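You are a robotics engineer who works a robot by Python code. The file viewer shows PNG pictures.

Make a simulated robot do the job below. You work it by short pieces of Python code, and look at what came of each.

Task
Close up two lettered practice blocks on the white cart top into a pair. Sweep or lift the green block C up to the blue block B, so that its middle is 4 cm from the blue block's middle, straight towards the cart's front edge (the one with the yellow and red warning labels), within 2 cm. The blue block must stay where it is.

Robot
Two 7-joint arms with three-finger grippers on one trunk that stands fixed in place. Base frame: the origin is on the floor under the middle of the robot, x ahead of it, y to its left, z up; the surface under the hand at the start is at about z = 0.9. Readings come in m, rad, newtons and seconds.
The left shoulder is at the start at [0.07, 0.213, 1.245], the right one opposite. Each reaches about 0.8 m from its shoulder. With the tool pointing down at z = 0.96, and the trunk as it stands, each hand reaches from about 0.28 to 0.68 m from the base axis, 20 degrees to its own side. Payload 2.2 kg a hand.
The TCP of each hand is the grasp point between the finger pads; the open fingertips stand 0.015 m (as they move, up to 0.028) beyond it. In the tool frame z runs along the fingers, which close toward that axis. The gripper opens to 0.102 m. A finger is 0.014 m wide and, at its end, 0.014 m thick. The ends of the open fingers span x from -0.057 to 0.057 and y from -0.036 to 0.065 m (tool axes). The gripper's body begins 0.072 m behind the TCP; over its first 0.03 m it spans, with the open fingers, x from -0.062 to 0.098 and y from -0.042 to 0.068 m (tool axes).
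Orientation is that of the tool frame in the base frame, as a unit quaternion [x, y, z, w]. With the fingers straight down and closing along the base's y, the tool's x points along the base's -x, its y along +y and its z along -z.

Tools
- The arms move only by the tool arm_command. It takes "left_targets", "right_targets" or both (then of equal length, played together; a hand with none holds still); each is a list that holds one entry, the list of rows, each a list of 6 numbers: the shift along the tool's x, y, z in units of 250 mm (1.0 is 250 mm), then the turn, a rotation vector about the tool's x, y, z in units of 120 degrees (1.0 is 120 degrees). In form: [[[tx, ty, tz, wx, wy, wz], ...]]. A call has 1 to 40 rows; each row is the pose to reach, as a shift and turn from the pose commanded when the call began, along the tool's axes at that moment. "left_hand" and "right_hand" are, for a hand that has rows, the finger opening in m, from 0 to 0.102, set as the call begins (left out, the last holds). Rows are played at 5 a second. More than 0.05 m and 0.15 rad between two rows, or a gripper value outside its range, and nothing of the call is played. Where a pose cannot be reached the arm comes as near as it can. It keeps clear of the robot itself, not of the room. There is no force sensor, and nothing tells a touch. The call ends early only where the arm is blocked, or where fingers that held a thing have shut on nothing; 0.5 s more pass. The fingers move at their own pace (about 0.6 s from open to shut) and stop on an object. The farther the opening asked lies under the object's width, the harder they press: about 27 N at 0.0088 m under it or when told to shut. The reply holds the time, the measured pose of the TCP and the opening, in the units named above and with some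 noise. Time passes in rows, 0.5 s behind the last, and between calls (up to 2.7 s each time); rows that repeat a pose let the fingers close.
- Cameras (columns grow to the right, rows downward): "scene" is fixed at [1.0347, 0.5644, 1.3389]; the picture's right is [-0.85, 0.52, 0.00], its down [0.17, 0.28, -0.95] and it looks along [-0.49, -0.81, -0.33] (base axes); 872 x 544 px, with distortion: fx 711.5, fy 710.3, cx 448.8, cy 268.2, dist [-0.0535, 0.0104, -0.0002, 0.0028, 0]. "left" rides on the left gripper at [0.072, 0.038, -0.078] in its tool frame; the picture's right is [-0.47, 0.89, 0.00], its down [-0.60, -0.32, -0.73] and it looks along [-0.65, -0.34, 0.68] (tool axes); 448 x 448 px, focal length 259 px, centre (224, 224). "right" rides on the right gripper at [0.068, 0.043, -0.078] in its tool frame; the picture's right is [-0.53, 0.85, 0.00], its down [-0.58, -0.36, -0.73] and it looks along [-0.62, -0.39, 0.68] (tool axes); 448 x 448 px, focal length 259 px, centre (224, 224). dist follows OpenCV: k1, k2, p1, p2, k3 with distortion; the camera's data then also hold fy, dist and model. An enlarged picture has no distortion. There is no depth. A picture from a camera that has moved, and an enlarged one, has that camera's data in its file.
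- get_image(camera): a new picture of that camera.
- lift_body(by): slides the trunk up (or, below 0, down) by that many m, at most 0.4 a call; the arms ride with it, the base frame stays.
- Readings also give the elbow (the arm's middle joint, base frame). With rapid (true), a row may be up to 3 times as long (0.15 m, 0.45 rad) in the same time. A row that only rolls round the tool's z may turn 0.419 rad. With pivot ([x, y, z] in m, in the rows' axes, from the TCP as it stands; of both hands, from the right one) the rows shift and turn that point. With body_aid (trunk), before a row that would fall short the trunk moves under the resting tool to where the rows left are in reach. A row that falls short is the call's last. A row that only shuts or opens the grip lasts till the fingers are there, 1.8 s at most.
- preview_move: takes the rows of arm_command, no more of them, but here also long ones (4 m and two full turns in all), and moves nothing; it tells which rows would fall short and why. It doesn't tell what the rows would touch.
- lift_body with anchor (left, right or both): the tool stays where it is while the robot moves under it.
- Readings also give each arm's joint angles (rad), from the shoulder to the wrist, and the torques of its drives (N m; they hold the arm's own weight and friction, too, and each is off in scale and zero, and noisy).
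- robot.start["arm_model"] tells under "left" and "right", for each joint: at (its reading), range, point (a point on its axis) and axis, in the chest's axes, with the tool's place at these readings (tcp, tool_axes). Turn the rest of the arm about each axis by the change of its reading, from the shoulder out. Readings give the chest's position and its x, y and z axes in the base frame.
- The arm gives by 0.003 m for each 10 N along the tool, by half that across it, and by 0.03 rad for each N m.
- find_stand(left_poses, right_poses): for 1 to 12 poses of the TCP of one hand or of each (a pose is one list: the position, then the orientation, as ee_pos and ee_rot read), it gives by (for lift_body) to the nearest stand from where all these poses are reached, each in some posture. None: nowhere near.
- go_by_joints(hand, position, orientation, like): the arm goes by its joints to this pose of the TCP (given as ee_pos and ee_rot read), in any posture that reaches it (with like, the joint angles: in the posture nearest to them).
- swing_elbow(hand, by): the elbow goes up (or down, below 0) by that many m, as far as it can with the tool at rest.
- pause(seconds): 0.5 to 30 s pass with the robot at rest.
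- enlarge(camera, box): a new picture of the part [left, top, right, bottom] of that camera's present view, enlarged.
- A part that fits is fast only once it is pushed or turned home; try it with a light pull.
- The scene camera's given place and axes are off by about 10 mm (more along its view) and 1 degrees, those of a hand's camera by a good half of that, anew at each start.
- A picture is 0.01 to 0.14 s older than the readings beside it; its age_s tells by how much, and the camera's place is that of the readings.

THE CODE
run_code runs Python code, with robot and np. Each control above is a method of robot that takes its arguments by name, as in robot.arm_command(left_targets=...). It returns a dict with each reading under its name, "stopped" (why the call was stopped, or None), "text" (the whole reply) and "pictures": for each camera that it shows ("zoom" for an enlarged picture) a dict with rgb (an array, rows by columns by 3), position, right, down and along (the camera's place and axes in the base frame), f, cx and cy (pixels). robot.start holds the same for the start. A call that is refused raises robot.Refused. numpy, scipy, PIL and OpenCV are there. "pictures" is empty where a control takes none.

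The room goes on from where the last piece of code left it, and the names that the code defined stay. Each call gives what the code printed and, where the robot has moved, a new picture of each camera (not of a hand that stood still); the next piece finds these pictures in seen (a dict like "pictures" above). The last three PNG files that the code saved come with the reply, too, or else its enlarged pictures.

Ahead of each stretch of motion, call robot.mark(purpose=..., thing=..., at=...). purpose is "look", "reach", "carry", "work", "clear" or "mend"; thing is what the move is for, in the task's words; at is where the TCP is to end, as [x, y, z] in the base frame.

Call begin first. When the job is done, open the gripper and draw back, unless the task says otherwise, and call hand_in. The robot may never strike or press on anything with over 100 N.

Request:
begin()

```text
The code runs in /workdir/runs/start0.
time: 0.0
left_ee_pos: [0.5468, 0.0818, 1.1285]
left_ee_rot: [-0.001, 1.0, 0.001, 0.0]
left_opening: 0.1
left_joint angles: [1.728, 0.333, -1.497, 1.257, -1.466, 1.735, -2.204]
left_joint torques: [13.01, 2.3, 3.69, -0.73, 0.28, 0.1, -0.08]
left_elbow: [0.3592, 0.2823, 1.2947]
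right_ee_pos: [0.4853, -0.3005, 1.2091]
right_ee_rot: [0.001, 1.0, -0.001, 0.0]
right_opening: 0.0995
right_joint angles: [1.803, 0.902, -1.318, 1.517, -1.438, 2.011, -2.478]
right_joint torques: [12.89, -2.01, 5.1, -0.61, 0.06, -0.06, -0.01]
right_elbow: [0.2708, -0.4326, 1.2983]
trunk travel left (down, up): [-0.783, 0.157]
chest position: [0.0008, -0.0004, 1.2454]
chest axes: [[1.0, -0.0002, 0.0], [0.0002, 1.0, 0.0], [0.0, 0.0, 1.0]]
at 0 s; pictures: scene, right, left
```

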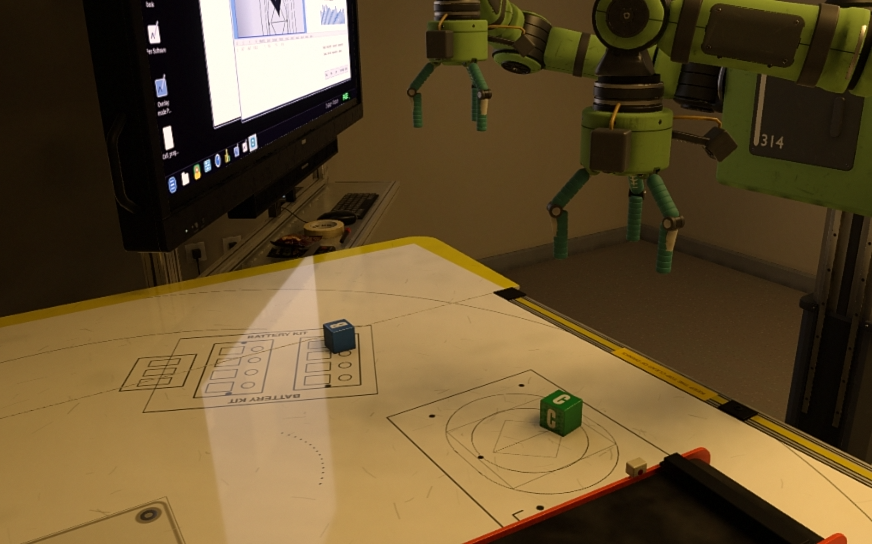

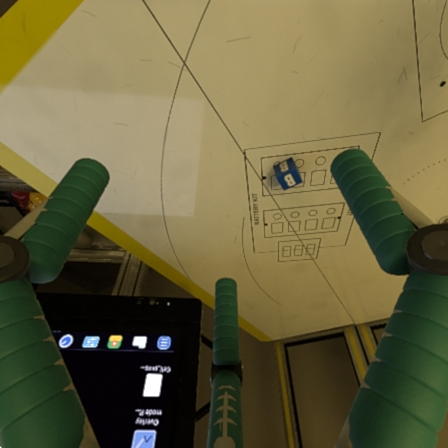

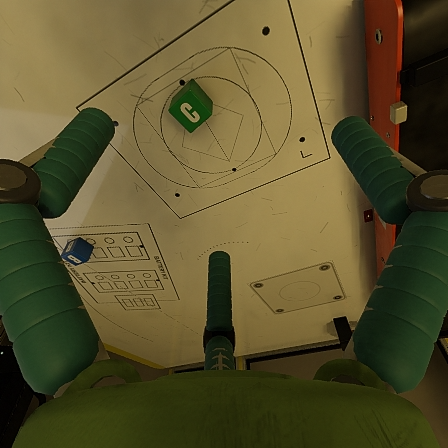

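```python
from PIL import Image
s=robot.start
for k,v in s.items():
    if k not in('pictures','text'): print(k,v)
for c,p in s['pictures'].items():
    print(c,{k:v for k,v in p.items() if k!='rgb'})
z1=robot.enlarge(camera='scene',box=[500,360,660,490])
z2=robot.enlarge(camera='scene',box=[290,290,400,380])
z3=robot.enlarge(camera='scene',box=[430,220,872,544])
for z in (z1,z2,z3): print({k:(v if k!='rgb' else v.shape) for k,v in z['pictures']['zoom'].items()})
```

```text
stopped None
time 0.0
left_ee_pos [0.5468, 0.0818, 1.1285]
left_ee_rot [-0.001, 1.0, 0.001, 0.0]
left_opening 0.1
left_joint angles [1.728, 0.333, -1.497, 1.257, -1.466, 1.735, -2.204]
left_joint torques [13.01, 2.3, 3.69, -0.73, 0.28, 0.1, -0.08]
left_elbow [0.3592, 0.2823, 1.2947]
right_ee_pos [0.4853, -0.3005, 1.2091]
right_ee_rot [0.001, 1.0, -0.001, 0.0]
right_opening 0.0995
right_joint angles [1.803, 0.902, -1.318, 1.517, -1.438, 2.011, -2.478]
right_joint torques [12.89, -2.01, 5.1, -0.61, 0.06, -0.06, -0.01]
right_elbow [0.2708, -0.4326, 1.2983]
trunk travel left (down, up) [-0.783, 0.157]
chest position [0.0008, -0.0004, 1.2454]
chest axes [[1.0, -0.0002, 0.0], [0.0002, 1.0, 0.0], [0.0, 0.0, 1.0]]
arm_model {'left': {'at': [1.7284, 0.33388, -1.49767, 1.25734, -1.46608, 1.73468, -2.20435], 'range': [[-1.15192, 2.96706], [-0.40143, 2.56563], [-2.56563, 2.56563], [0.03491, 2.51327], [-2.86234, 2.86234], [-2.00713, 2.00713], [-3.00197, 3.00197]], 'point': [[0.07, 0.1462, 0.0], [0.07, 0.2133, 0.0], [0.1544, 0.2429, 0.0134], [0.3604, 0.285, 0.0483], [0.4351, 0.2315, 0.0658], [0.5456, 0.0809, 0.0967], [0.5456, 0.0809, 0.0417]], 'axis': [[0.0, -1.0, 0.0], [-0.157, 0.0, 0.9876], [-0.9331, -0.3276, -0.1483], [0.1802, -0.069, -0.9812], [-0.5838, 0.7953, -0.1631], [0.8061, 0.5918, -0.0001], [0.0, 0.0,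 1.0]], 'slides': [False, False, False, False, False, False, False], 'tcp': [0.5456, 0.0809, -0.1168], 'tool_axes': [[-1.0, 0.0004, 0.0], [0.0004, 1.0, 0.0], [0.0, 0.0, -1.0]]}, 'right': {'at': [1.80362, 0.90199, -1.31807, 1.51617, -1.43815, 2.00992, -2.47819], 'range': [[-1.15192, 2.96706], [-0.40143, 2.56563], [-2.56563, 2.56563], [0.03491, 2.51327], [-2.86234, 2.86234], [-2.00713, 2.00713], [-3.00197, 3.00197]], 'point': [[0.07, -0.1462, 0.0], [0.07, -0.2133, 0.0], [0.1246, -0.2843, 0.0129], [0.2715, -0.4327, 0.0551], [0.3513, -0.4065, 0.0965], [0.4864, -0.3012, 0.1771], [0.4864, -0.3012, 0.1221]], 'axis': [[0.0, -1.0, 0.0], [0.2306, 0.0, -0.973], [0.6033, -0.7846, 0.143], [-0.4142, -0.155, 0.8969], [0.7135, 0.5565, 0.4256], [-0.615, 0.7886, -0.0002], [0.0005, 0.0001, -1.0]], 'slides': [False, False, False, False, False, False, False], 'tcp': [0.4865, -0.3012, -0.0364], 'tool_axes': [[-1.0, 0.0011, -0.0005], [0.0011, 1.0, 0.0001], [0.0005, 0.0001, -1.0]]}}
scene {'position': array([1.0347, 0.5644, 1.3389]), 'right': array([-0.8548,  0.519 ,  0.    ]), 'down': array([ 0.169 ,  0.2784, -0.9455]), 'along': array([-0.4907, -0.8082, -0.3257]), 'f': 711.5, 'cx': 448.8, 'cy': 268.2, 'fy': 710.3, 'dist': array([-0.0535,  0.0104, -0.0002,  0.0028,  0.    ]), 'model': 'radial', 'age_s': 0.063}
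right {'position': array([ 0.418 , -0.2577,  1.2866]), 'right': array([ 5.342e-01,  8.453e-01, -3.000e-04]), 'down': array([ 0.5769, -0.3644,  0.731 ]), 'along': array([ 0.6178, -0.3908, -0.6823]), 'f': 258.7, 'cx': 224.0, 'cy': 224.0, 'age_s': 0.051}
left {'position': array([0.4738, 0.1185, 1.2059]), 'right': array([4.653e-01, 8.852e-01, 2.000e-04]), 'down': array([ 0.6028, -0.3171,  0.7321]), 'along': array([ 0.6482, -0.3405, -0.6811]), 'f': 258.7, 'cx': 224.0, 'cy': 224.0, 'age_s': 0.049}
{'position': array([1.0347, 0.5644, 1.3389]), 'right': array([-0.8548,  0.519 ,  0.    ]), 'down': array([ 0.169 ,  0.2784, -0.9455]), 'along': array([-0.4907, -0.8082, -0.3257]), 'f': 2937.0, 'cx': -108.5, 'cy': -379.9, 'age_s': 0.063, 'rgb': (545, 872, 3)}
{'position': array([1.0347, 0.5644, 1.3389]), 'right': array([-0.8548,  0.519 ,  0.    ]), 'down': array([ 0.169 ,  0.2784, -0.9455]), 'along': array([-0.4907, -0.8082, -0.3257]), 'f': 4274.6, 'cx': 1062.9, 'cy': -131.5, 'age_s': 0.063, 'rgb': (545, 872, 3)}
{'position': array([1.0347, 0.5644, 1.3389]), 'right': array([-0.8548,  0.519 ,  0.    ]), 'down': array([ 0.169 ,  0.2784, -0.9455]), 'along': array([-0.4907, -0.8082, -0.3257]), 'f': 1169.6, 'cx': 102.2, 'cy': 80.4, 'age_s': 0.063, 'rgb': (545, 872, 3)}
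at 0 s; pictures: 002_zoom.png, 003_zoom.png, 004_zoom.png
```

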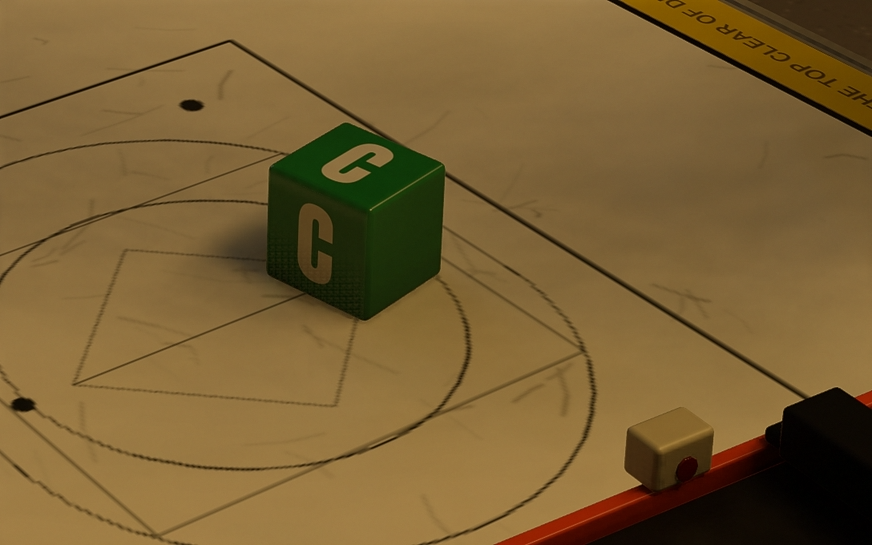

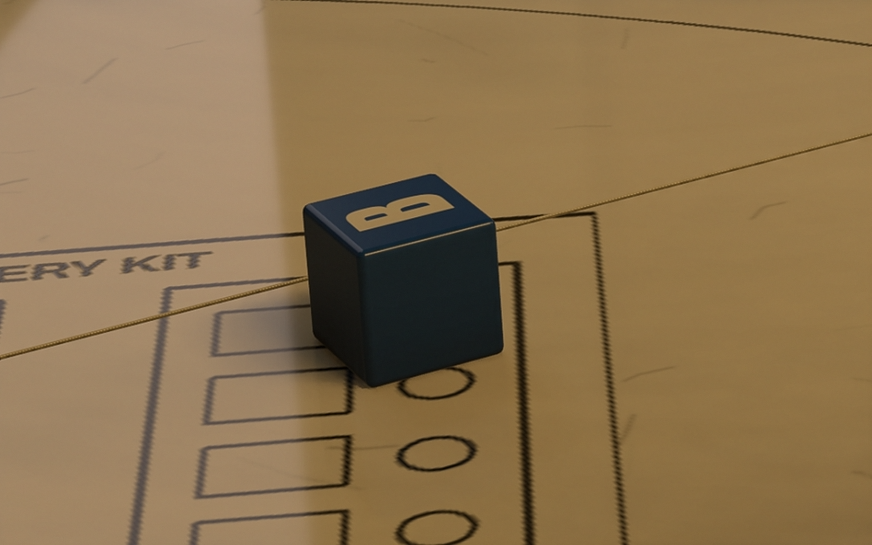

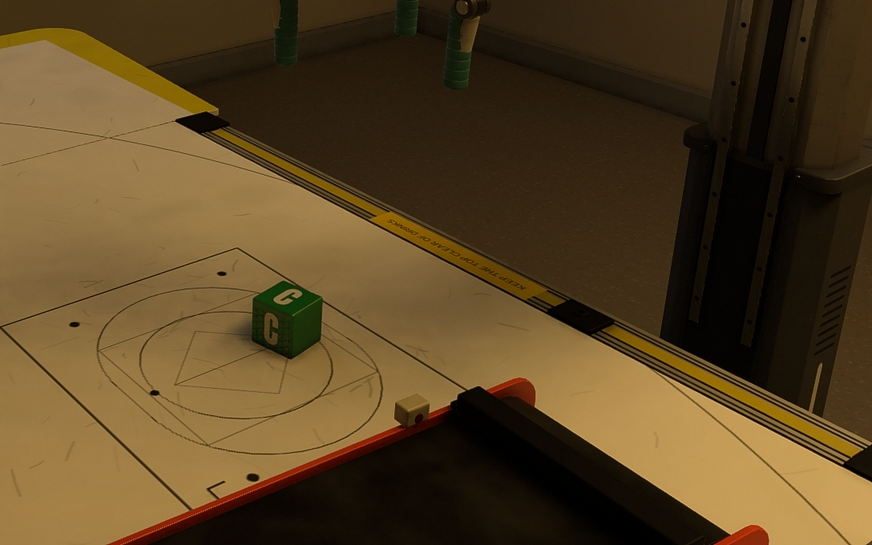

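```python
a=robot.enlarge(camera='scene',box=[580,320,780,440])
b=robot.enlarge(camera='left',box=[180,260,380,400])
c=robot.enlarge(camera='right',box=[230,230,420,420])
```

```text
at 0 s; pictures: 005_zoom.png, 006_zoom.png, 007_zoom.png
```

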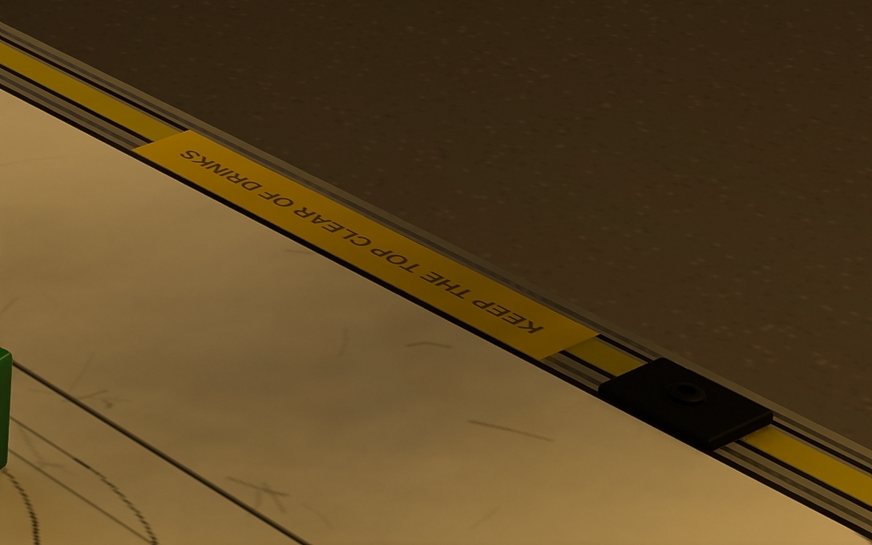

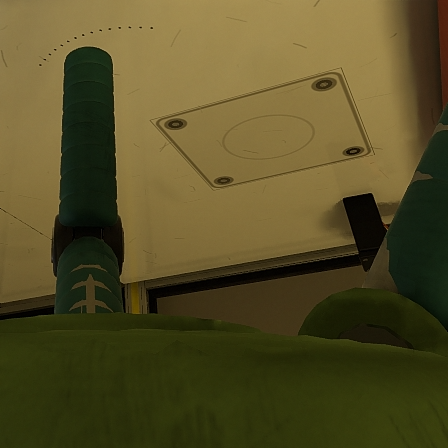

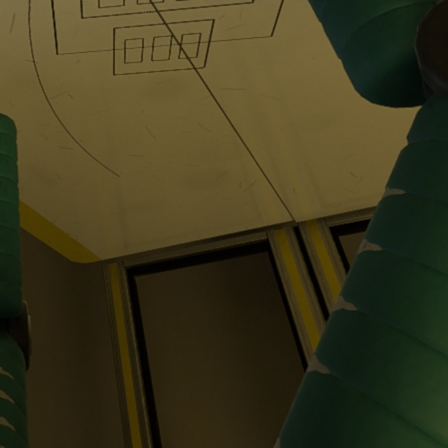

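```python
import cv2
zl=robot.enlarge(camera='left',box=[150,65,230,145])
zr=robot.enlarge(camera='right',box=[250,135,326,211])
zlb=robot.enlarge(camera='left',box=[40,215,116,291])
def ray(p,u,v):
    if 'dist' in p:
        K=np.array([[p['f'],0,p['cx']],[0,p['fy'],p['cy']],[0,0,1]])
        x,y=cv2.undistortPoints(np.array([[[u,v]]],float),K,np.array(p['dist']))[0,0]
    else: x,y=(u-p['cx'])/p['f'],(v-p['cy'])/p['f']
    d=np.array(p['along'])+x*np.array(p['right'])+y*np.array(p['down'])
    return np.array(p['position']),d/np.linalg.norm(d)
def onz(p,u,v,z):
    o,d=ray(p,u,v); return o+d*(z-o[2])/d[2]
def proj(p,X):
    r=np.array(X)-p['position']; zz=r@p['along']
    return np.stack([p['cx']+p['f']*(r@p['right'])/zz,p['cy']+p['f']*(r@p['down'])/zz],-1)
def tri(*rs):
    A=np.zeros((3,3));b=np.zeros(3)
    for o,d in rs:
        M=np.eye(3)-np.outer(d,d);A+=M;b+=M@o
    X=np.linalg.solve(A,b)
    return X,[np.linalg.norm(np.cross(X-o,d)) for o,d in rs]
Z=lambda z:z['pictures']['zoom']
P=s['pictures']
print('edge',[onz(Z(a),*q,0.9) for q in [(0,89),(872,543)]],[onz(Z(z3),*q,0.9) for q in [(200,135),(845,469)]])
print('sq',[onz(P['scene'],*q,0.9) for q in [(388,417),(531,370),(668,453),(503,527)]])
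print('sq left',[onz(P['left'],*q,0.9) for q in [(181,218),(77,108),(235,0),(330,157)]])
print(tri(ray(P['scene'],388,417),ray(P['left'],181,218)))
print(tri(ray(P['scene'],531,370),ray(P['left'],77,108)))
print(tri(ray(P['scene'],541,507),ray(P['left'],302,139)))
print(tri(ray(P['scene'],388,417),ray(P['left'],181,218),ray(P['right'],422,121)))
print(tri(ray(P['scene'],377,393),ray(P['left'],149,223),ray(P['right'],380,132)))
print(tri(ray(P['scene'],371,325),ray(P['right'],244,150)))
```

```text
edge [array([ 0.37325323, -0.15275939,  0.9       ]), array([0.36766708, 0.1761525 , 0.9       ])] [array([ 0.37690782, -0.32779366,  0.9       ]), array([0.36423636, 0.29956138, 0.9       ])]
sq [array([ 0.71520005, -0.1003103 ,  0.9       ]), array([ 0.49699792, -0.10935639,  0.9       ]), array([0.49035324, 0.12468782, 0.9       ]), array([0.71242437, 0.1295674 , 0.9       ])]
sq left [array([ 0.71781407, -0.0919496 ,  0.9       ]), array([ 0.50819696, -0.09401431,  0.9       ]), array([0.50777242, 0.11191803, 0.9       ]), array([0.71368423, 0.15515631, 0.9       ])]
(array([ 0.71757547, -0.0924698 ,  0.9027509 ]), [np.float64(0.0021752069522857635), np.float64(0.0021752069522857683)])
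(array([ 0.50868199, -0.09096829,  0.90900764]), [np.float64(0.0029509153110369073), np.float64(0.002950915311036938)])
(array([0.66746928, 0.12852018, 0.90362542]), [np.float64(1.40999366263167e-05), np.float64(1.4099936626453219e-05)])
(array([ 0.72199407, -0.09634325,  0.90287584]), [np.float64(0.004488425178088879), np.float64(0.006269166370394232), np.float64(0.009296085347389297)])
(array([ 0.70742262, -0.1534599 ,  0.90280857]), [np.float64(0.0036793620984435366), np.float64(0.007025414154717428), np.float64(0.00879474926513852)])
(array([ 0.62357419, -0.34858325,  0.90762971]), [np.float64(0.004714468946385911), np.float64(0.004714468946386088)])
at 0 s; pictures: 008_zoom.png, 009_zoom.png, 010_zoom.png
```

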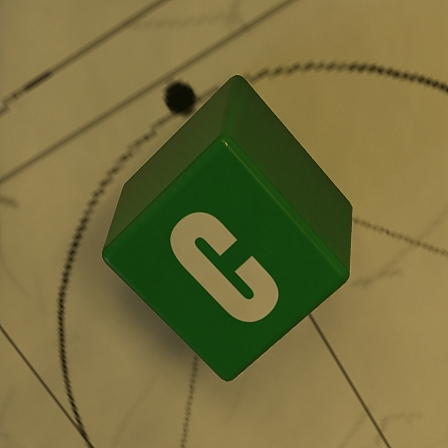

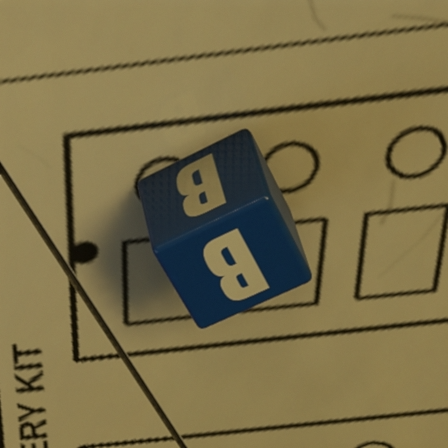

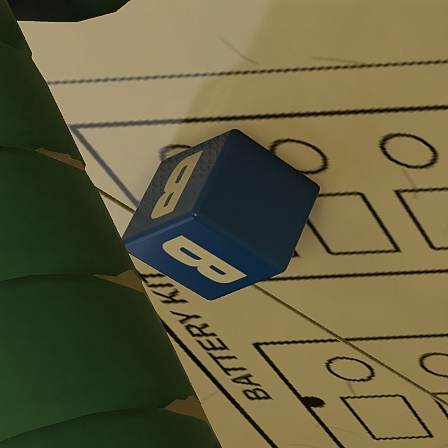

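```python
from scipy.optimize import least_squares
from scipy.spatial.transform import Rotation as R
def corners(x,y,yaw,sz,z0):
    c,s_=np.cos(yaw),np.sin(yaw)
    return np.array([[x+(c*i-s_*j)*sz/2,y+(s_*i+c*j)*sz/2,z0+k*sz] for k in (1,0) for i,j in [(1,1),(-1,1),(-1,-1),(1,-1)]])
def fitcube(p,top,bot,z0=0.9):
    T=np.array([onz(p,*q,z0+0.03) for q in top]); c=T.mean(0)
    d=T[1]-T[0]; yaw=(np.arctan2(d[1],d[0])+np.pi/4)%(np.pi/2)-np.pi/4
    def res(v):
        uv=proj(p,corners(*v,z0)); r=[]
        for q in top: e=uv[:4]-q; r+=list(e[np.argmin((e**2).sum(1))])
        for q in bot: e=uv[4:]-q; r+=list(e[np.argmin((e**2).sum(1))])
        return r
    o=least_squares(res,[c[0],c[1],yaw,0.03],x_scale=[.01,.01,.3,.01])
    return o.x.round(4),np.degrees(o.x[2]).round(1),np.sqrt(np.mean(o.fun**2)).round(1)
obs={'G':[('scene',Z(z1),[(267,165),(346,121),(447,165),(370,209)],[(266,275),(364,322),(442,275)]),
 ('left',Z(zl),[(226,136),(352,275),(229,385),(100,257)],[(237,72),(354,207),(123,184)])],
 'B':[('scene',Z(z2),[(302,205),(435,172),(497,220),(361,253)],[(313,336),(371,388),(505,352)]),
 ('right',Z(zr),[(155,250),(270,194),(314,281),(202,330)],[(136,181),(248,127)]),
 ('left',Z(zlb),[(120,240),(195,213),(285,272),(212,302)],[(235,127),(323,187),(163,159)])]}
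for k in obs:
    for n,p,t,b_ in obs[k]: print(k,n,fitcube(p,t,b_))
pts=[{'scene':(388,417),'left':(181,218),'right':(422,121)},{'scene':(531,370),'left':(77,108)},{'scene':(541,507),'left':(302,139)},
 {'scene':(377,393),'left':(149,223),'right':(380,132)},{'scene':(371,325),'right':(244,150)},{'scene':(432,416),'left':(177,195),'right':(442.5,84)},{'scene':(480,457),'left':(234,169.5)},{'scene':(143,412),'left':(178,299)}]
def adj(p,v):
    q=dict(p);Rm=R.from_rotvec(v[3:]).as_matrix()
    q['position']=p['position']+v[:3]
    for k in('right','down','along'):q[k]=Rm@p[k]
    return q
names=['scene','left','right']
def res(v):
    cam={n:v[6*i:6*i+6] for i,n in enumerate(names)}
    z0,sz=v[18:20];cb={'G':v[20:23],'B':v[23:26]};r=[]
    for n in names:
        k=1 if n=='scene' else .6
        r+=list(cam[n][:3]/(.007*k))+list(cam[n][3:]/(.011*k))
    for k in obs:
        for n,p,t,b_ in obs[k]:
            uv=proj(adj(p,cam[n]),corners(*cb[k],sz,z0))
            for q in t: e=uv[:4]-q; r+=list(e[np.argmin((e**2).sum(1))]/3)
            for q in b_: e=uv[4:]-q; r+=list(e[np.argmin((e**2).sum(1))]/3)
    for d in pts:
        X=np.array([onz(adj(P[n],cam[n]),*q,z0) for n,q in d.items()])
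        r+=list(((X-X.mean(0))[:,:2]/.0015).ravel())
    r.append((z0-.9)/.01)
    return np.array(r)
g=fitcube(*obs['G'][1][1:])[0];b0=fitcube(*obs['B'][2][1:])[0]
v0=np.r_[np.zeros(18),.9,.03,g[:3],b0[:3]]
def res0(v):
    r=res(np.r_[v,v0[19:]]); return np.r_[r[:18],r[18+2*34:]]
o=least_squares(res0,v0[:19],x_scale=.01); v0[:19]=o.x
v0[20:23]=fitcube(adj(obs['G'][1][1],v0[6:12]),*obs['G'][1][2:],z0=v0[18])[0][:3]
v0[23:26]=fitcube(adj(obs['B'][2][1],v0[6:12]),*obs['B'][2][2:],z0=v0[18])[0][:3]
o=least_squares(res,v0,x_scale=.01); V=o.x
print(V[:18].reshape(3,6).round(4),V[18:].round(4),np.degrees(V[[22,25]]),np.sqrt(np.mean(o.fun**2)))
print(np.sqrt(np.diag(np.linalg.inv(o.jac.T@o.jac)))[18:].round(4))
print('edge',[onz(adj(Z(a),V[:6]),*q,V[18]) for q in [(0,89),(872,543)]],[onz(adj(Z(z3),V[:6]),*q,V[18]) for q in [(200,135),(845,469)]])
print('monitor',tri(ray(P['scene'],125,250),ray(P['right'],201,298)))
```

```text
G scene (array([0.5543, 0.0203, 0.2277, 0.0346]), np.float64(13.0), np.float64(1.2))
G left (array([0.5637, 0.0311, 0.2203, 0.0333]), np.float64(12.6), np.float64(1.6))
B scene (array([ 0.6876, -0.3084,  0.0309,  0.0342]), np.float64(1.8), np.float64(1.0))
B right (array([ 0.7042, -0.3074,  0.0029,  0.0346]), np.float64(0.2), np.float64(0.9))
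B left (array([ 6.889e-01, -2.997e-01, -4.000e-04,  3.340e-02]), np.float64(-0.0), np.float64(1.7))
[[ 0.0012  0.0014 -0.0009 -0.0055 -0.0218 -0.0042]
 [ 0.003  -0.002   0.0043  0.007  -0.0033  0.002 ]
 [-0.0035  0.0015 -0.0037  0.0025  0.0056  0.0026]] [ 0.8985  0.034   0.5695  0.0297  0.2176  0.696  -0.3037  0.0068] [12.46492571  0.39048702] 0.49396900960506496
[0.004  0.0003 0.0031 0.003  0.0092 0.0036 0.0043 0.0103]
edge [array([ 0.39540074, -0.13540945,  0.89852677]), array([0.39402993, 0.18794104, 0.89852677])] [array([ 0.39678213, -0.30864101,  0.89852677]), array([0.39226233, 0.30857891, 0.89852677])]
monitor (array([ 0.91505321, -0.64333452,  0.98140283]), [np.float64(0.0131184712740669), np.float64(0.01311847127406738)])
at 0 s; pictures: none, as the robot has not moved
```

```python
from scipy.spatial.transform import Slerp
rs=[robot.get_image(camera='right') for _ in range(6)]
print([r_.get('right_ee_pos') for r_ in rs])
R0=R.from_quat([0,1,0,0])
cmd={h:(np.array(s[h+'_ee_pos']),R.from_quat(s[h+'_ee_rot'])) for h in('left','right')}
TILT=np.radians(13)
def ori(yaw): return R.from_euler('z',yaw)*R.from_euler('y',-TILT)*R.from_euler('z',-30,degrees=True)*R0
def rows(h,poses):
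    p0,r0=cmd[h]
    return [[list(map(float,np.r_[r0.inv().apply(p-p0)/.25,(r0.inv()*r).as_rotvec()/np.radians(120)])) for p,r in poses]]
def bez(cp,r0,r1,n,rend=1.0):
    from math import comb
    cp=np.array(cp,float);m=len(cp)-1;t=np.linspace(0,1,400)
    C=sum(comb(m,i)*((1-t)**(m-i)*t**i)[:,None]*cp[i] for i in range(m+1))
    L=np.r_[0,np.cumsum(np.linalg.norm(np.diff(C,axis=0),axis=1))]+1e-12*t
    sl=Slerp([0,1],R.concatenate([r0,r1]));out=[]
    for k in range(1,n+1):
        f=(1-np.cos(np.pi*k/n))/2
        out.append((np.array([np.interp(f*L[-1],L,C[:,j]) for j in range(3)]),sl(min(1,f/rend))))
    return out
gy=np.radians(12.5);Rg=ori(gy);u=np.array([np.cos(gy),np.sin(gy),0])
G=np.array([0.568,0.030,0.9]);pg=G-0.0035*u+[0,0,0.040]
pre=pg-0.075*Rg.apply([0,0,1]);print(pg,pre,Rg.as_matrix().round(3))
pr=cmd['right'][0];pl=cmd['left'][0]
pathR=bez([pr,pr+[0.02,0.14,-0.03],pre-0.09*Rg.apply([0,0,1]),pre],cmd['right'][1],Rg,16)
lend=np.array([0.49,0.31,1.15])
pathL=bez([pl,lend],cmd['left'][1],cmd['left'][1],10);pathL+=[pathL[-1]]*6
print(robot.preview_move(left_targets=rows('left',pathL),right_targets=rows('right',pathR))['text'])
pt=np.array([0.696-0.041-0.003,-0.304,0.94]);Rt=ori(0)
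more=[(pg,Rg),(pg+[0,0,.06],Rg),(pt+[-.02,0,.05],Rt),(pt,Rt),(pt+[.008,0,0],Rt)]
print(robot.preview_move(left_targets=rows('left',pathL+[pathL[-1]]*5),right_targets=rows('right',pathR+more))['text'])
```

```text
[None, None, None, None, None, None]
[0.56458296 0.02924246 0.94      ] [0.54811155 0.02559084 1.01307775] [[-0.932  0.288  0.22 ]
 [ 0.306  0.951  0.049]
 [-0.195  0.112 -0.974]]
every row is in reach
every row is in reach
at 0 s; pictures: scene
```

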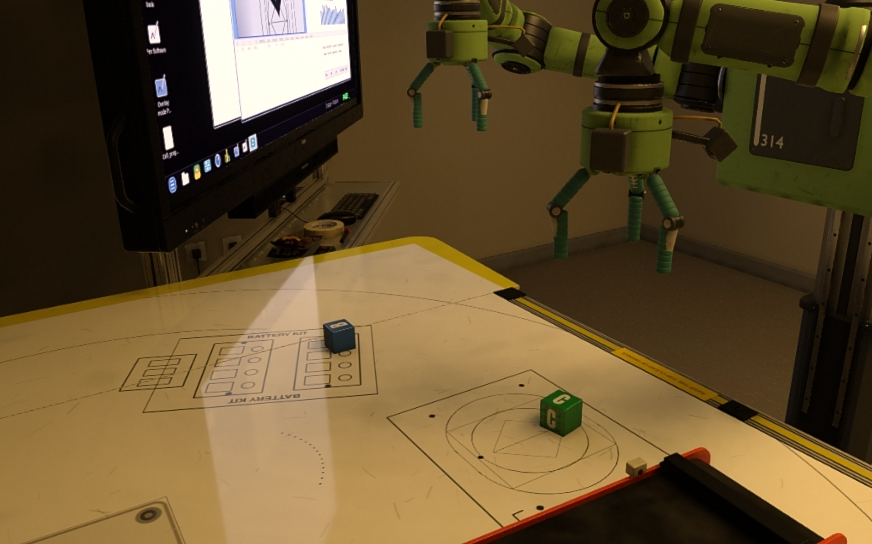

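```python
def go(Rp=None,Lp=None,**kw):
    if Rp: kw['right_targets']=rows('right',Rp)
    if Lp: kw['left_targets']=rows('left',Lp)
    r=robot.arm_command(**kw)
    if Rp: cmd['right']=Rp[-1]
    if Lp: cmd['left']=Lp[-1]
    print(r['text']); print('stopped',r['stopped'],'aim',cmd['right'][0].round(4),cmd['right'][1].as_quat().round(3))
    return r
lend=np.array([0.50,0.285,1.14])
pathL=bez([pl,lend],cmd['left'][1],cmd['left'][1],9);pathL+=[pathL[-1]]*7
robot.mark(purpose='reach',thing='green block C',at=pre.tolist())
r1=go(pathR,pathL,right_hand=0.08)
```

```text
time: 3.6
left_ee_pos: [0.5007, 0.2842, 1.1396]
left_ee_rot: [-0.001, 1.0, 0.001, 0.0]
left_opening: 0.1
left_joint angles: [1.737, 0.911, -1.457, 1.58, -1.464, 1.815, -2.456]
left_joint torques: [10.69, 0.41, 4.02, -0.78, 0.27, 0.08, -0.05]
left_elbow: [0.2726, 0.4329, 1.284]
right_ee_pos: [0.5483, 0.025, 1.0138]
right_ee_rot: [0.151, 0.982, 0.043, 0.106]
right_opening: 0.0778
right_joint angles: [1.613, 0.155, -1.712, 1.354, -1.696, 1.318, -1.607]
right_joint torques: [15.63, -0.38, 5.45, -0.61, -0.35, -0.36, 0.06]
right_elbow: [0.3688, -0.2325, 1.2567]
left joints allow a turn about the tool's z of: [0.524, -5.411]
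right joints allow a turn about the tool's z of: [4.712, -1.396]
trunk travel left (down, up): [-0.783, 0.157]
chest position: [-0.0004, 0.0004, 1.2465]
chest axes: [[1.0, 0.0, -0.0001], [0.0, 1.0, 0.0], [0.0001, 0.0, 1.0]]
stopped None aim [0.5481 0.0256 1.0131] [0.151 0.982 0.041 0.106]
at 4 s; pictures: scene, right, left
```

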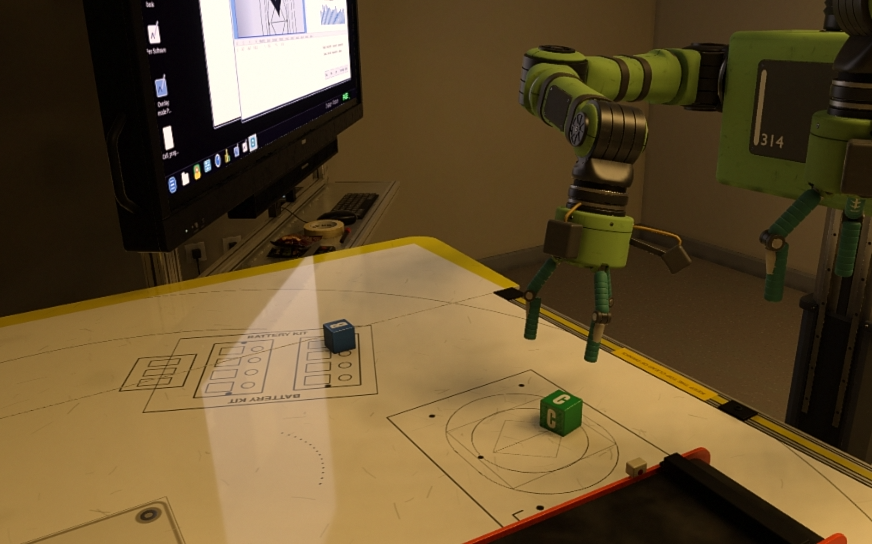

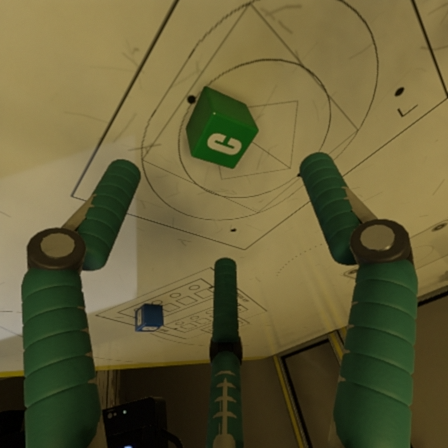

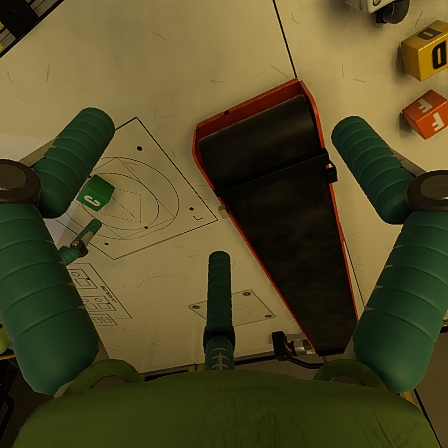

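```python
P1=dict(seen)
y1=robot.enlarge(camera='right',box=[172,78,272,178])
y2=robot.enlarge(camera='right',box=[112,280,188,356])
y3=robot.enlarge(camera='scene',box=[490,300,660,445])
```

```text
at 4 s; pictures: 022_zoom.png, 023_zoom.png, 024_zoom.png
```

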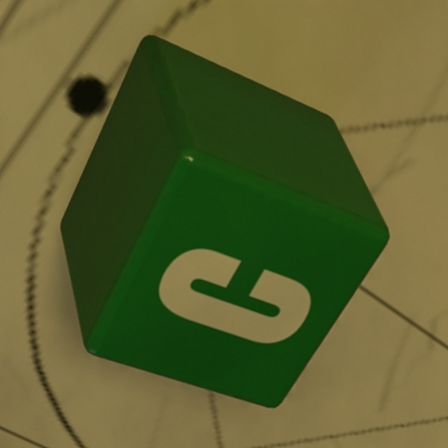

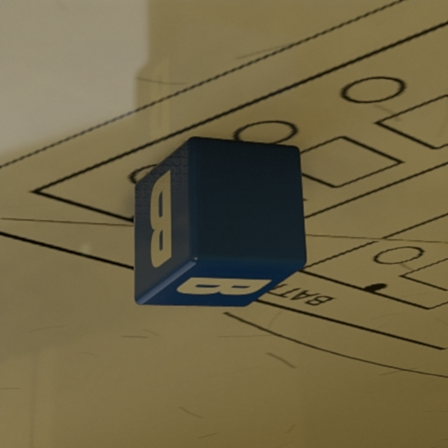

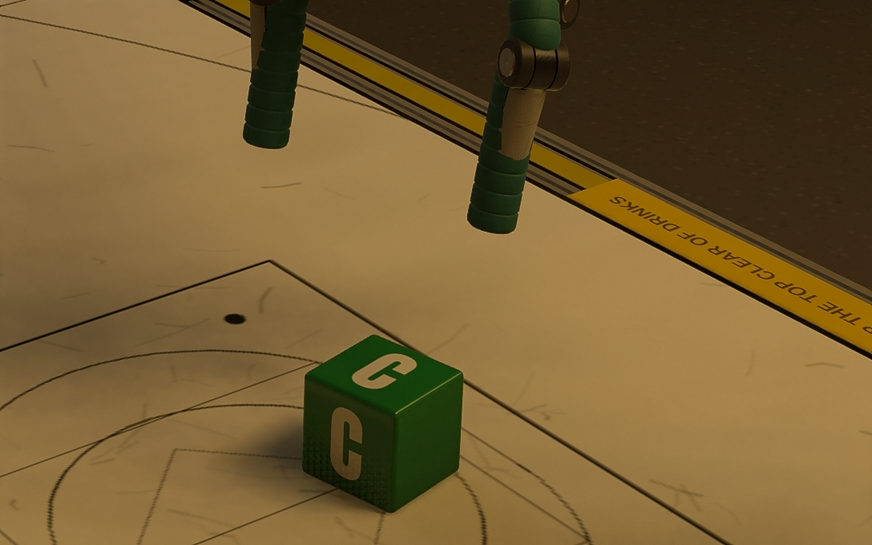

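```python
def adj(p,v):
    q=dict(p);B=np.array([p['right'],p['down'],p['along']]).T
    Rm=R.from_rotvec(B@v[3:]).as_matrix()
    q['position']=p['position']+B@v[:3]
    for k in('right','down','along'):q[k]=Rm@p[k]
    return q
obs['G']=obs['G'][:2]+[('right',Z(y1),[(186,152),(392,237),(278,410),(85,353)],[(147,33),(333,116),(59,226)])]
obs['B']=obs['B'][:3]+[('right',Z(y2),[(195,259),(307,265),(243,307),(135,305)],[(190,136),(300,146),(135,184)])]
print(fitcube(*obs['G'][2][1:]),fitcube(*obs['B'][3][1:]))
views={'scene':('scene',P['scene']),'left':('left',P['left']),'right':('right',P['right']),'l1':('left',P1['left']),'r1':('right',P1['right'])}
pts[0].update(r1=(245,249.5),l1=(114,260));pts[1].update(r1=(72,195));pts[2].update(r1=(399.5,91.5),l1=(191,209));pts[5].update(r1=(233.5,230));pts[6].update(l1=(146.5,227.5))
dirs=np.array([[.866,-.5,0],[0,1,0],[-.866,-.5,0]])
def tip(r,h,i,zt): return np.array(r[h+'_ee_pos'])+R.from_quat(r[h+'_ee_rot']).apply(dirs[i]*(r[h+'_opening']/2+.007)+[0,0,zt])
tips=[('scene',Z(y3),(266,143),tip(r1,'right',2,.022)),('scene',Z(y3),(492,227),tip(r1,'right',1,.022)),
('scene',P['scene'],(664,271),tip(s,'left',1,.015)),('scene',P['scene'],(560,256),tip(s,'left',2,.015)),('scene',P['scene'],(633,239),tip(s,'left',0,.015)),('scene',P['scene'],(418,127),tip(s,'right',2,.015)),('scene',P['scene'],(482,131),tip(s,'right',1,.015))]
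for i,q in enumerate([(124,172),(317,165),(225.5,265)]): tips.append(('right',P1['right'],q,tip(r1,'right',i,.022)))
for i,q in enumerate([(92,172),(350,163),(226,284)]): tips.append(('right',P['right'],q,tip(s,'right',i,.015)))
def res(v,cubes=True):
    cam={n:v[6*i:6*i+6] for i,n in enumerate(names)}
    z0,sz=v[18:20];cb={'G':v[20:23],'B':v[23:26]};r=[]
    for n in names:
        k=1 if n=='scene' else .6
        r+=list(cam[n][:3]/(.008*k))+list(cam[n][3:]/(.013*k))
    if cubes:
      for k in obs:
        for n,p,t,b_ in obs[k]:
            pa=adj(p,cam[n]);C=corners(*cb[k],sz,z0);uv=proj(pa,C);E=[]
            for q in t: e=uv[:4]-q; E.append(e[np.argmin((e**2).sum(1))])
            for q in b_: e=uv[4:]-q; E.append(e[np.argmin((e**2).sum(1))])
            E=np.array(E);m=E.mean(0);dist=np.linalg.norm(C[0]-p['position'])
            r+=list(((E-m)/3).ravel())+list(m/(p['f']*(.0008/dist+.001)))
    for d in pts:
        rr=[ray(adj(views[n][1],cam[views[n][0]]),*q) for n,q in d.items()]
        X,_=tri(*rr);X[2]=z0
        for o_,d_ in rr: r+=list(np.cross(X-o_,d_)/.0015)
    for n,p,q,X in tips:
        o_,d_=ray(adj(p,cam[n]),*q); r+=list(np.cross(X-o_,d_)/.0015)
    return np.array(r)
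v0=np.r_[np.zeros(18),V[18:]]
o=least_squares(lambda v:res(np.r_[v,v0[19:]],False),v0[:19],x_scale=.01);v0[:19]=o.x
o=least_squares(res,v0,x_scale=.01);W=o.x
print(W[:18].reshape(3,6).round(4),W[18:].round(4),np.degrees(W[[22,25]]),np.sqrt(np.mean(o.fun**2)))
print(np.sqrt(np.diag(np.linalg.inv(o.jac.T@o.jac)))[18:].round(4))
print('edge',[onz(adj(Z(z3),W[:6]),*q,W[18]) for q in [(200,135),(845,469)]])
```

```text
(array([0.5749, 0.0218, 0.213 , 0.0356]), np.float64(12.2), np.float64(0.9)) (array([ 0.7079, -0.3348, -0.0149,  0.036 ]), np.float64(-0.9), np.float64(1.0))
[[-0.0075  0.0032  0.0022 -0.0035  0.0091  0.0236]
 [ 0.0004  0.0049 -0.0009  0.0005  0.0031  0.0097]
 [-0.0005 -0.0104  0.0022  0.0054  0.0039  0.0037]] [ 0.8999  0.0337  0.5682  0.0308  0.211   0.6915 -0.3009 -0.0039] [12.08802581 -0.22137426] 0.4517028276874909
[0.001  0.0002 0.001  0.001  0.0062 0.0012 0.0017 0.0087]
edge [array([ 0.39075633, -0.30584916,  0.89991018]), array([0.39498656, 0.31065526, 0.89991018])]
at 4 s; pictures: none, as the robot has not moved
```

```python
G=np.array([0.5682,0.0308,0.9]);pg=G-0.0045*u+[0,0,0.0395]
robot.mark(purpose='reach',thing='green block C',at=pg.tolist())
r2=go(bez([pre,pg],Rg,Rg,7))
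r3=go([(pg,Rg)],right_hand=0.032)
y4=robot.enlarge(camera='scene',box=[490,340,640,450])
```

```text
time: 5.4
left_ee_pos: [0.5007, 0.2842, 1.1396]
left_ee_rot: [-0.001, 1.0, 0.001, 0.0]
left_opening: 0.1
left_joint angles: [1.737, 0.911, -1.457, 1.58, -1.464, 1.815, -2.454]
left_joint torques: [10.9, 0.48, 4.13, -0.74, 0.26, 0.12, -0.08]
left_elbow: [0.2726, 0.4329, 1.284]
right_ee_pos: [0.5642, 0.0312, 0.9418]
right_ee_rot: [0.151, 0.982, 0.043, 0.106]
right_opening: 0.0778
right_joint angles: [1.478, 0.086, -1.772, 1.187, -1.766, 1.201, -1.672]
right_joint torques: [16.14, -0.68, 4.93, -0.81, -0.29, -0.37, 0.02]
right_elbow: [0.3713, -0.2097, 1.2146]
right joints allow a turn about the tool's z of: [5.061, -1.222]
trunk travel left (down, up): [-0.783, 0.157]
chest position: [-0.0004, 0.0004, 1.2465]
chest axes: [[1.0, 0.0, -0.0001], [0.0, 1.0, 0.0], [0.0001, 0.0, 1.0]]
stopped None aim [0.5638 0.0298 0.9395] [0.151 0.982 0.041 0.106]
time: 6.1
left_ee_pos: [0.5005, 0.2843, 1.1397]
left_ee_rot: [-0.001, 1.0, 0.001, 0.0]
left_opening: 0.1
left_joint angles: [1.737, 0.911, -1.457, 1.578, -1.464, 1.815, -2.456]
left_joint torques: [10.91, 0.69, 4.0, -0.73, 0.26, 0.11, -0.05]
left_elbow: [0.2726, 0.4329, 1.284]
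right_ee_pos: [0.564, 0.0315, 0.942]
right_ee_rot: [0.149, 0.982, 0.043, 0.106]
right_opening: 0.039
right_joint angles: [1.48, 0.086, -1.773, 1.187, -1.768, 1.201, -1.67]
right_joint torques: [16.07, 0.01, 5.22, -0.38, -0.23, -0.23, -0.05]
right_elbow: [0.3713, -0.2097, 1.2146]
right joints allow a turn about the tool's z of: [5.061, -1.222]
trunk travel left (down, up): [-0.783, 0.157]
chest position: [-0.0006, 0.0005, 1.2465]
chest axes: [[1.0, 0.0, 0.0001], [0.0, 1.0, -0.0001], [-0.0001, 0.0001, 1.0]]
stopped None aim [0.5638 0.0298 0.9395] [0.151 0.982 0.041 0.106]
at 6 s; pictures: scene, right, 027_zoom.png
```

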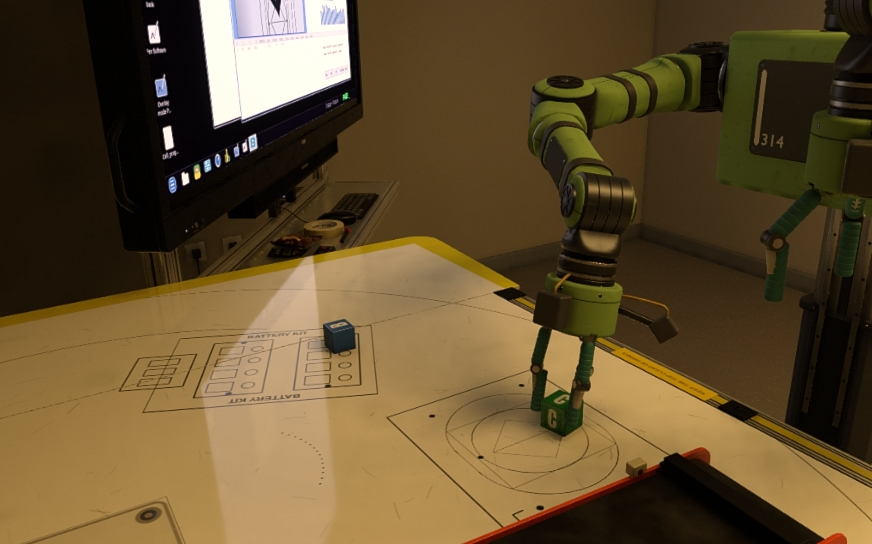

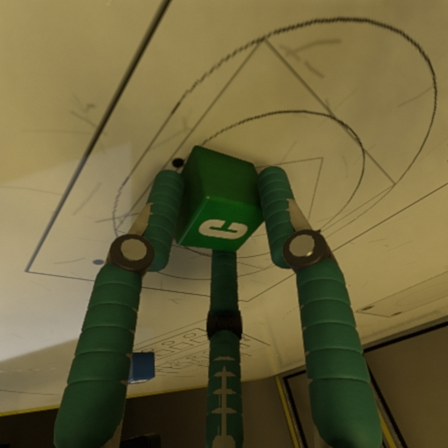

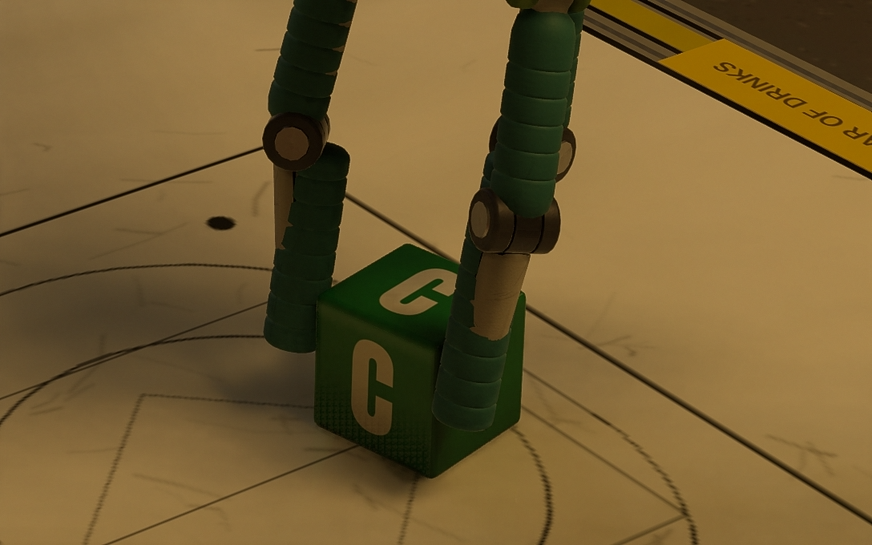

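```python
gf=fitcube(adj(Z(y4),W[:6]),[(315,298),(409,242),(528,293)],[(313,422),(430,479),(522,423)])
g0=fitcube(adj(obs['G'][0][1],W[:6]),*obs['G'][0][2:]);bs=fitcube(adj(obs['B'][0][1],W[:6]),*obs['B'][0][2:])
print(gf,g0,bs)
held0=seen['right']['rgb'].copy()
Bc=np.array([0.6915,-0.3009,0.9])
pt=np.array([Bc[0]-0.041-0.004,Bc[1],0.941]);pp=pt+[-0.018,0,0.02]
path=bez([pg,pg+[-0.005,0,0.10],pp+[-0.045,0.03,0.075],pp],Rg,Rt,17,rend=.9)
print(robot.preview_move(right_targets=rows('right',path))['text'])
robot.mark(purpose='carry',thing='green block C',at=pp.tolist())
r4=go(path)
y5=robot.enlarge(camera='scene',box=[290,275,435,366])
y6=robot.enlarge(camera='right',box=[160,130,350,320])
```

```text
(array([0.5677, 0.0315, 0.1998, 0.0337]), np.float64(11.4), np.float64(1.4)) (array([0.5686, 0.0311, 0.1997, 0.0339]), np.float64(11.4), np.float64(0.8)) (array([ 0.6903, -0.3023,  0.0033,  0.034 ]), np.float64(0.2), np.float64(0.5))
every row is in reach
time: 8.5
left_ee_pos: [0.5002, 0.2866, 1.1397]
left_ee_rot: [-0.001, 1.0, 0.001, 0.0]
left_opening: 0.1
left_joint angles: [1.737, 0.911, -1.457, 1.578, -1.464, 1.815, -2.456]
left_joint torques: [10.92, 0.04, 3.97, -0.71, 0.28, 0.08, -0.07]
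left_elbow: [0.2726, 0.4329, 1.284]
right_ee_pos: [0.5785, -0.1237, 1.0167]
right_ee_rot: [0.208, 0.971, 0.038, 0.108]
right_opening: 0.0301
right_joint angles: [1.621, 0.522, -1.716, 1.477, -1.691, 1.302, -1.735]
right_joint torques: [16.04, -0.86, 5.78, -0.62, -0.2, -0.16, 0.04]
right_elbow: [0.3483, -0.3392, 1.2538]
right joints allow a turn about the tool's z of: [4.712, -1.222]
trunk travel left (down, up): [-0.784, 0.156]
chest position: [0.0005, -0.0001, 1.2469]
chest axes: [[1.0, -0.0001, 0.0], [0.0001, 1.0, -0.0006], [0.0, 0.0006, 1.0]]
stopped in row 9 (right hand): the held thing left the tool; the commanded pose is now the measured one
stopped stopped in row 9 (right hand): the held thing left the tool; the commanded pose is now the measured one aim [ 0.6285 -0.3009  0.961 ] [0.257 0.96  0.029 0.109]
at 8 s; pictures: scene, right, 031_zoom.png, 032_zoom.png
```

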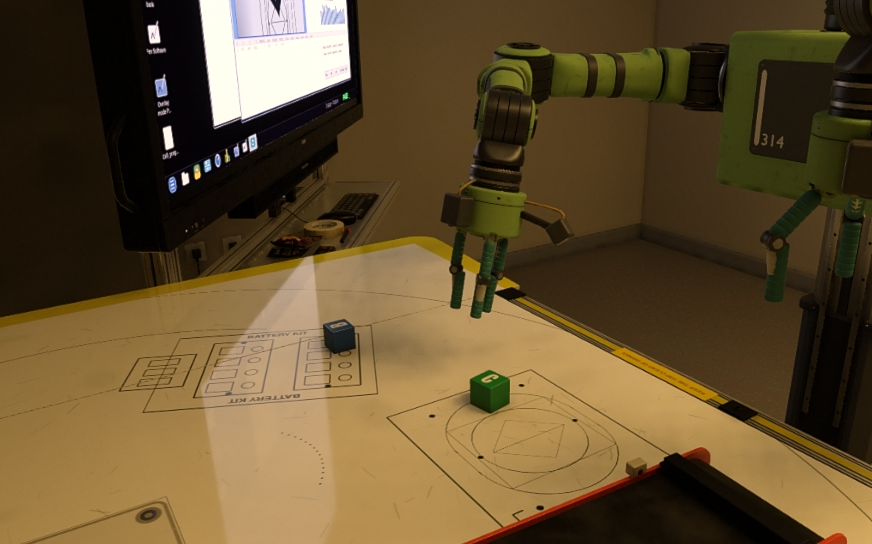

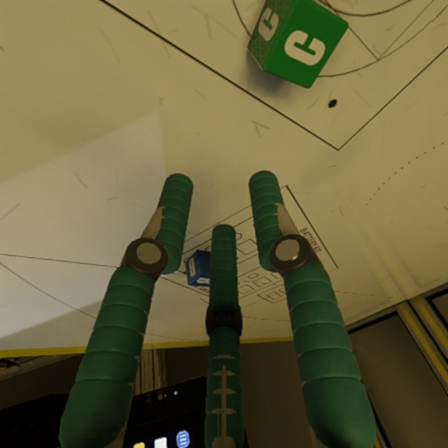

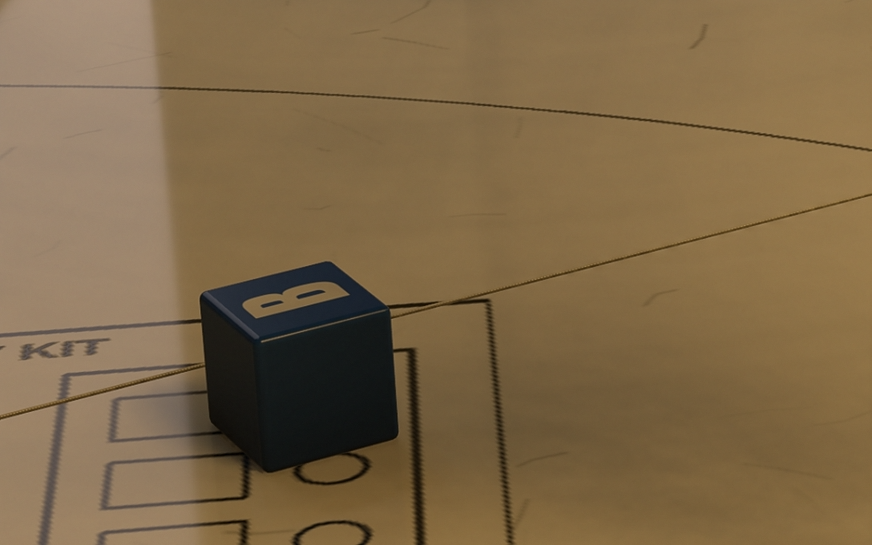

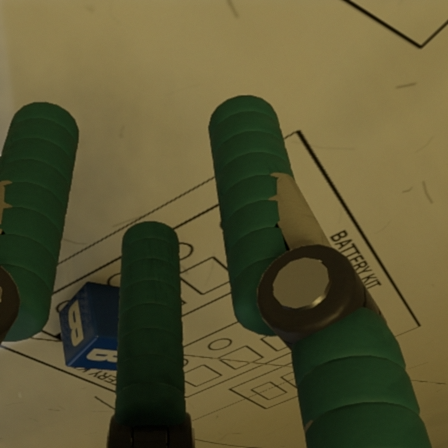

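```python
cmd['right']=(np.array(r4['right_ee_pos']),R.from_quat(r4['right_ee_rot']))
P4=dict(seen)
x1=robot.enlarge(camera='scene',box=[420,345,565,436])
x2=robot.enlarge(camera='right',box=[240,0,356,116])
x3=robot.enlarge(camera='left',box=[30,150,190,310])
```

```text
at 8 s; pictures: 034_zoom.png, 035_zoom.png, 036_zoom.png
```

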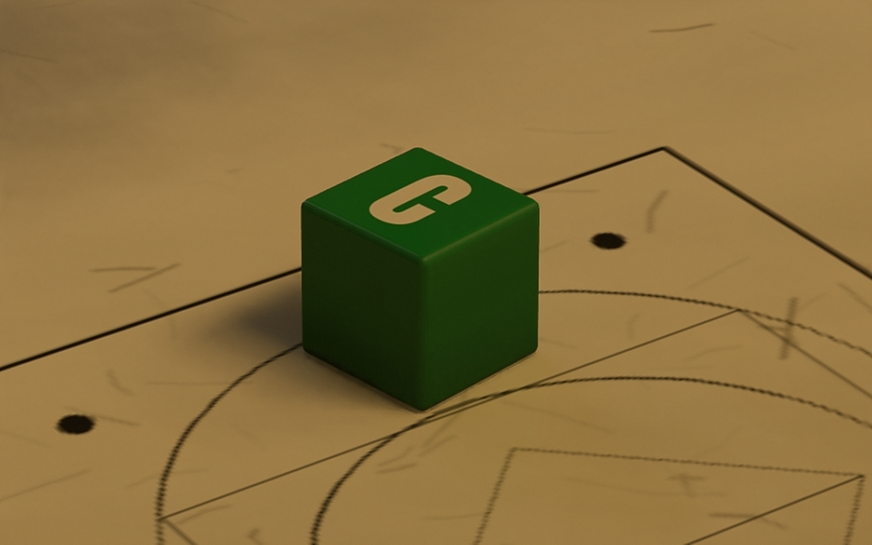

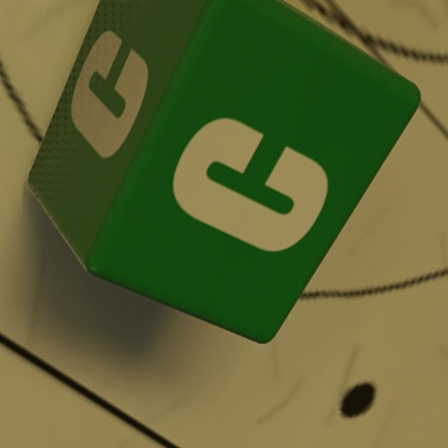

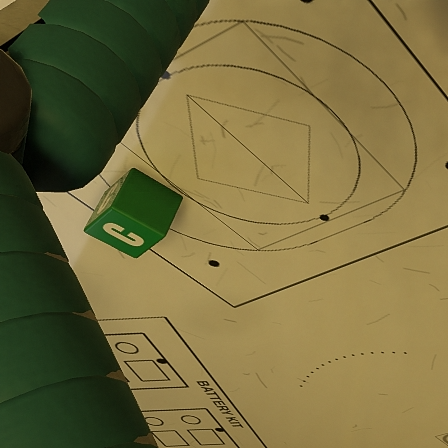

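```python
f1=fitcube(adj(Z(x1),W[:6]),[(301,202),(418,146),(540,202),(424,260)],[(302,349),(421,413),(538,350)])
f2=fitcube(adj(Z(x2),W[12:18]),[(87,271),(269,347),(424,91)],[(25,185)])
f3=fitcube(adj(Z(x3),W[6:12]),[(83,231),(112,207),(165,235),(134,258)],[(133,166),(183,197)])
print(f1,f2,f3,sep='\n')
for td in (4,6,8):
    TILT=np.radians(td)
    gy=float(np.mean([f1[0][2],f2[0][2]]));Rg=ori(gy);Rt=ori(0);u=np.array([np.cos(gy),np.sin(gy),0])
    G=np.r_[(f1[0][:2]+f2[0][:2])/2,0.9];pg=G-0.0145*u+[0,0,0.0355]
    pt=np.array([Bc[0]-0.041-0.0145,Bc[1],0.936])
    print(td,pg,robot.preview_move(right_targets=rows('right',[(pg+[0,0,.06],Rg),(pg,Rg),(pt+[-.02,0,.02],Rt),(pt,Rt),(pt+[.005,0,0],Rt)]))['text'])
```

```text
(array([ 0.6058, -0.0542,  0.187 ,  0.0336]), np.float64(10.7), np.float64(0.7))
(array([ 0.6058, -0.0558,  0.2037,  0.0335]), np.float64(11.7), np.float64(1.5))
(array([ 0.6056, -0.0527,  0.1721,  0.0334]), np.float64(9.9), np.float64(0.6))
4 [ 0.59157579 -0.05781459  0.9355    ] every row is in reach
6 [ 0.59157579 -0.05781459  0.9355    ] every row is in reach
8 [ 0.59157579 -0.05781459  0.9355    ] every row is in reach
at 8 s; pictures: scene
```

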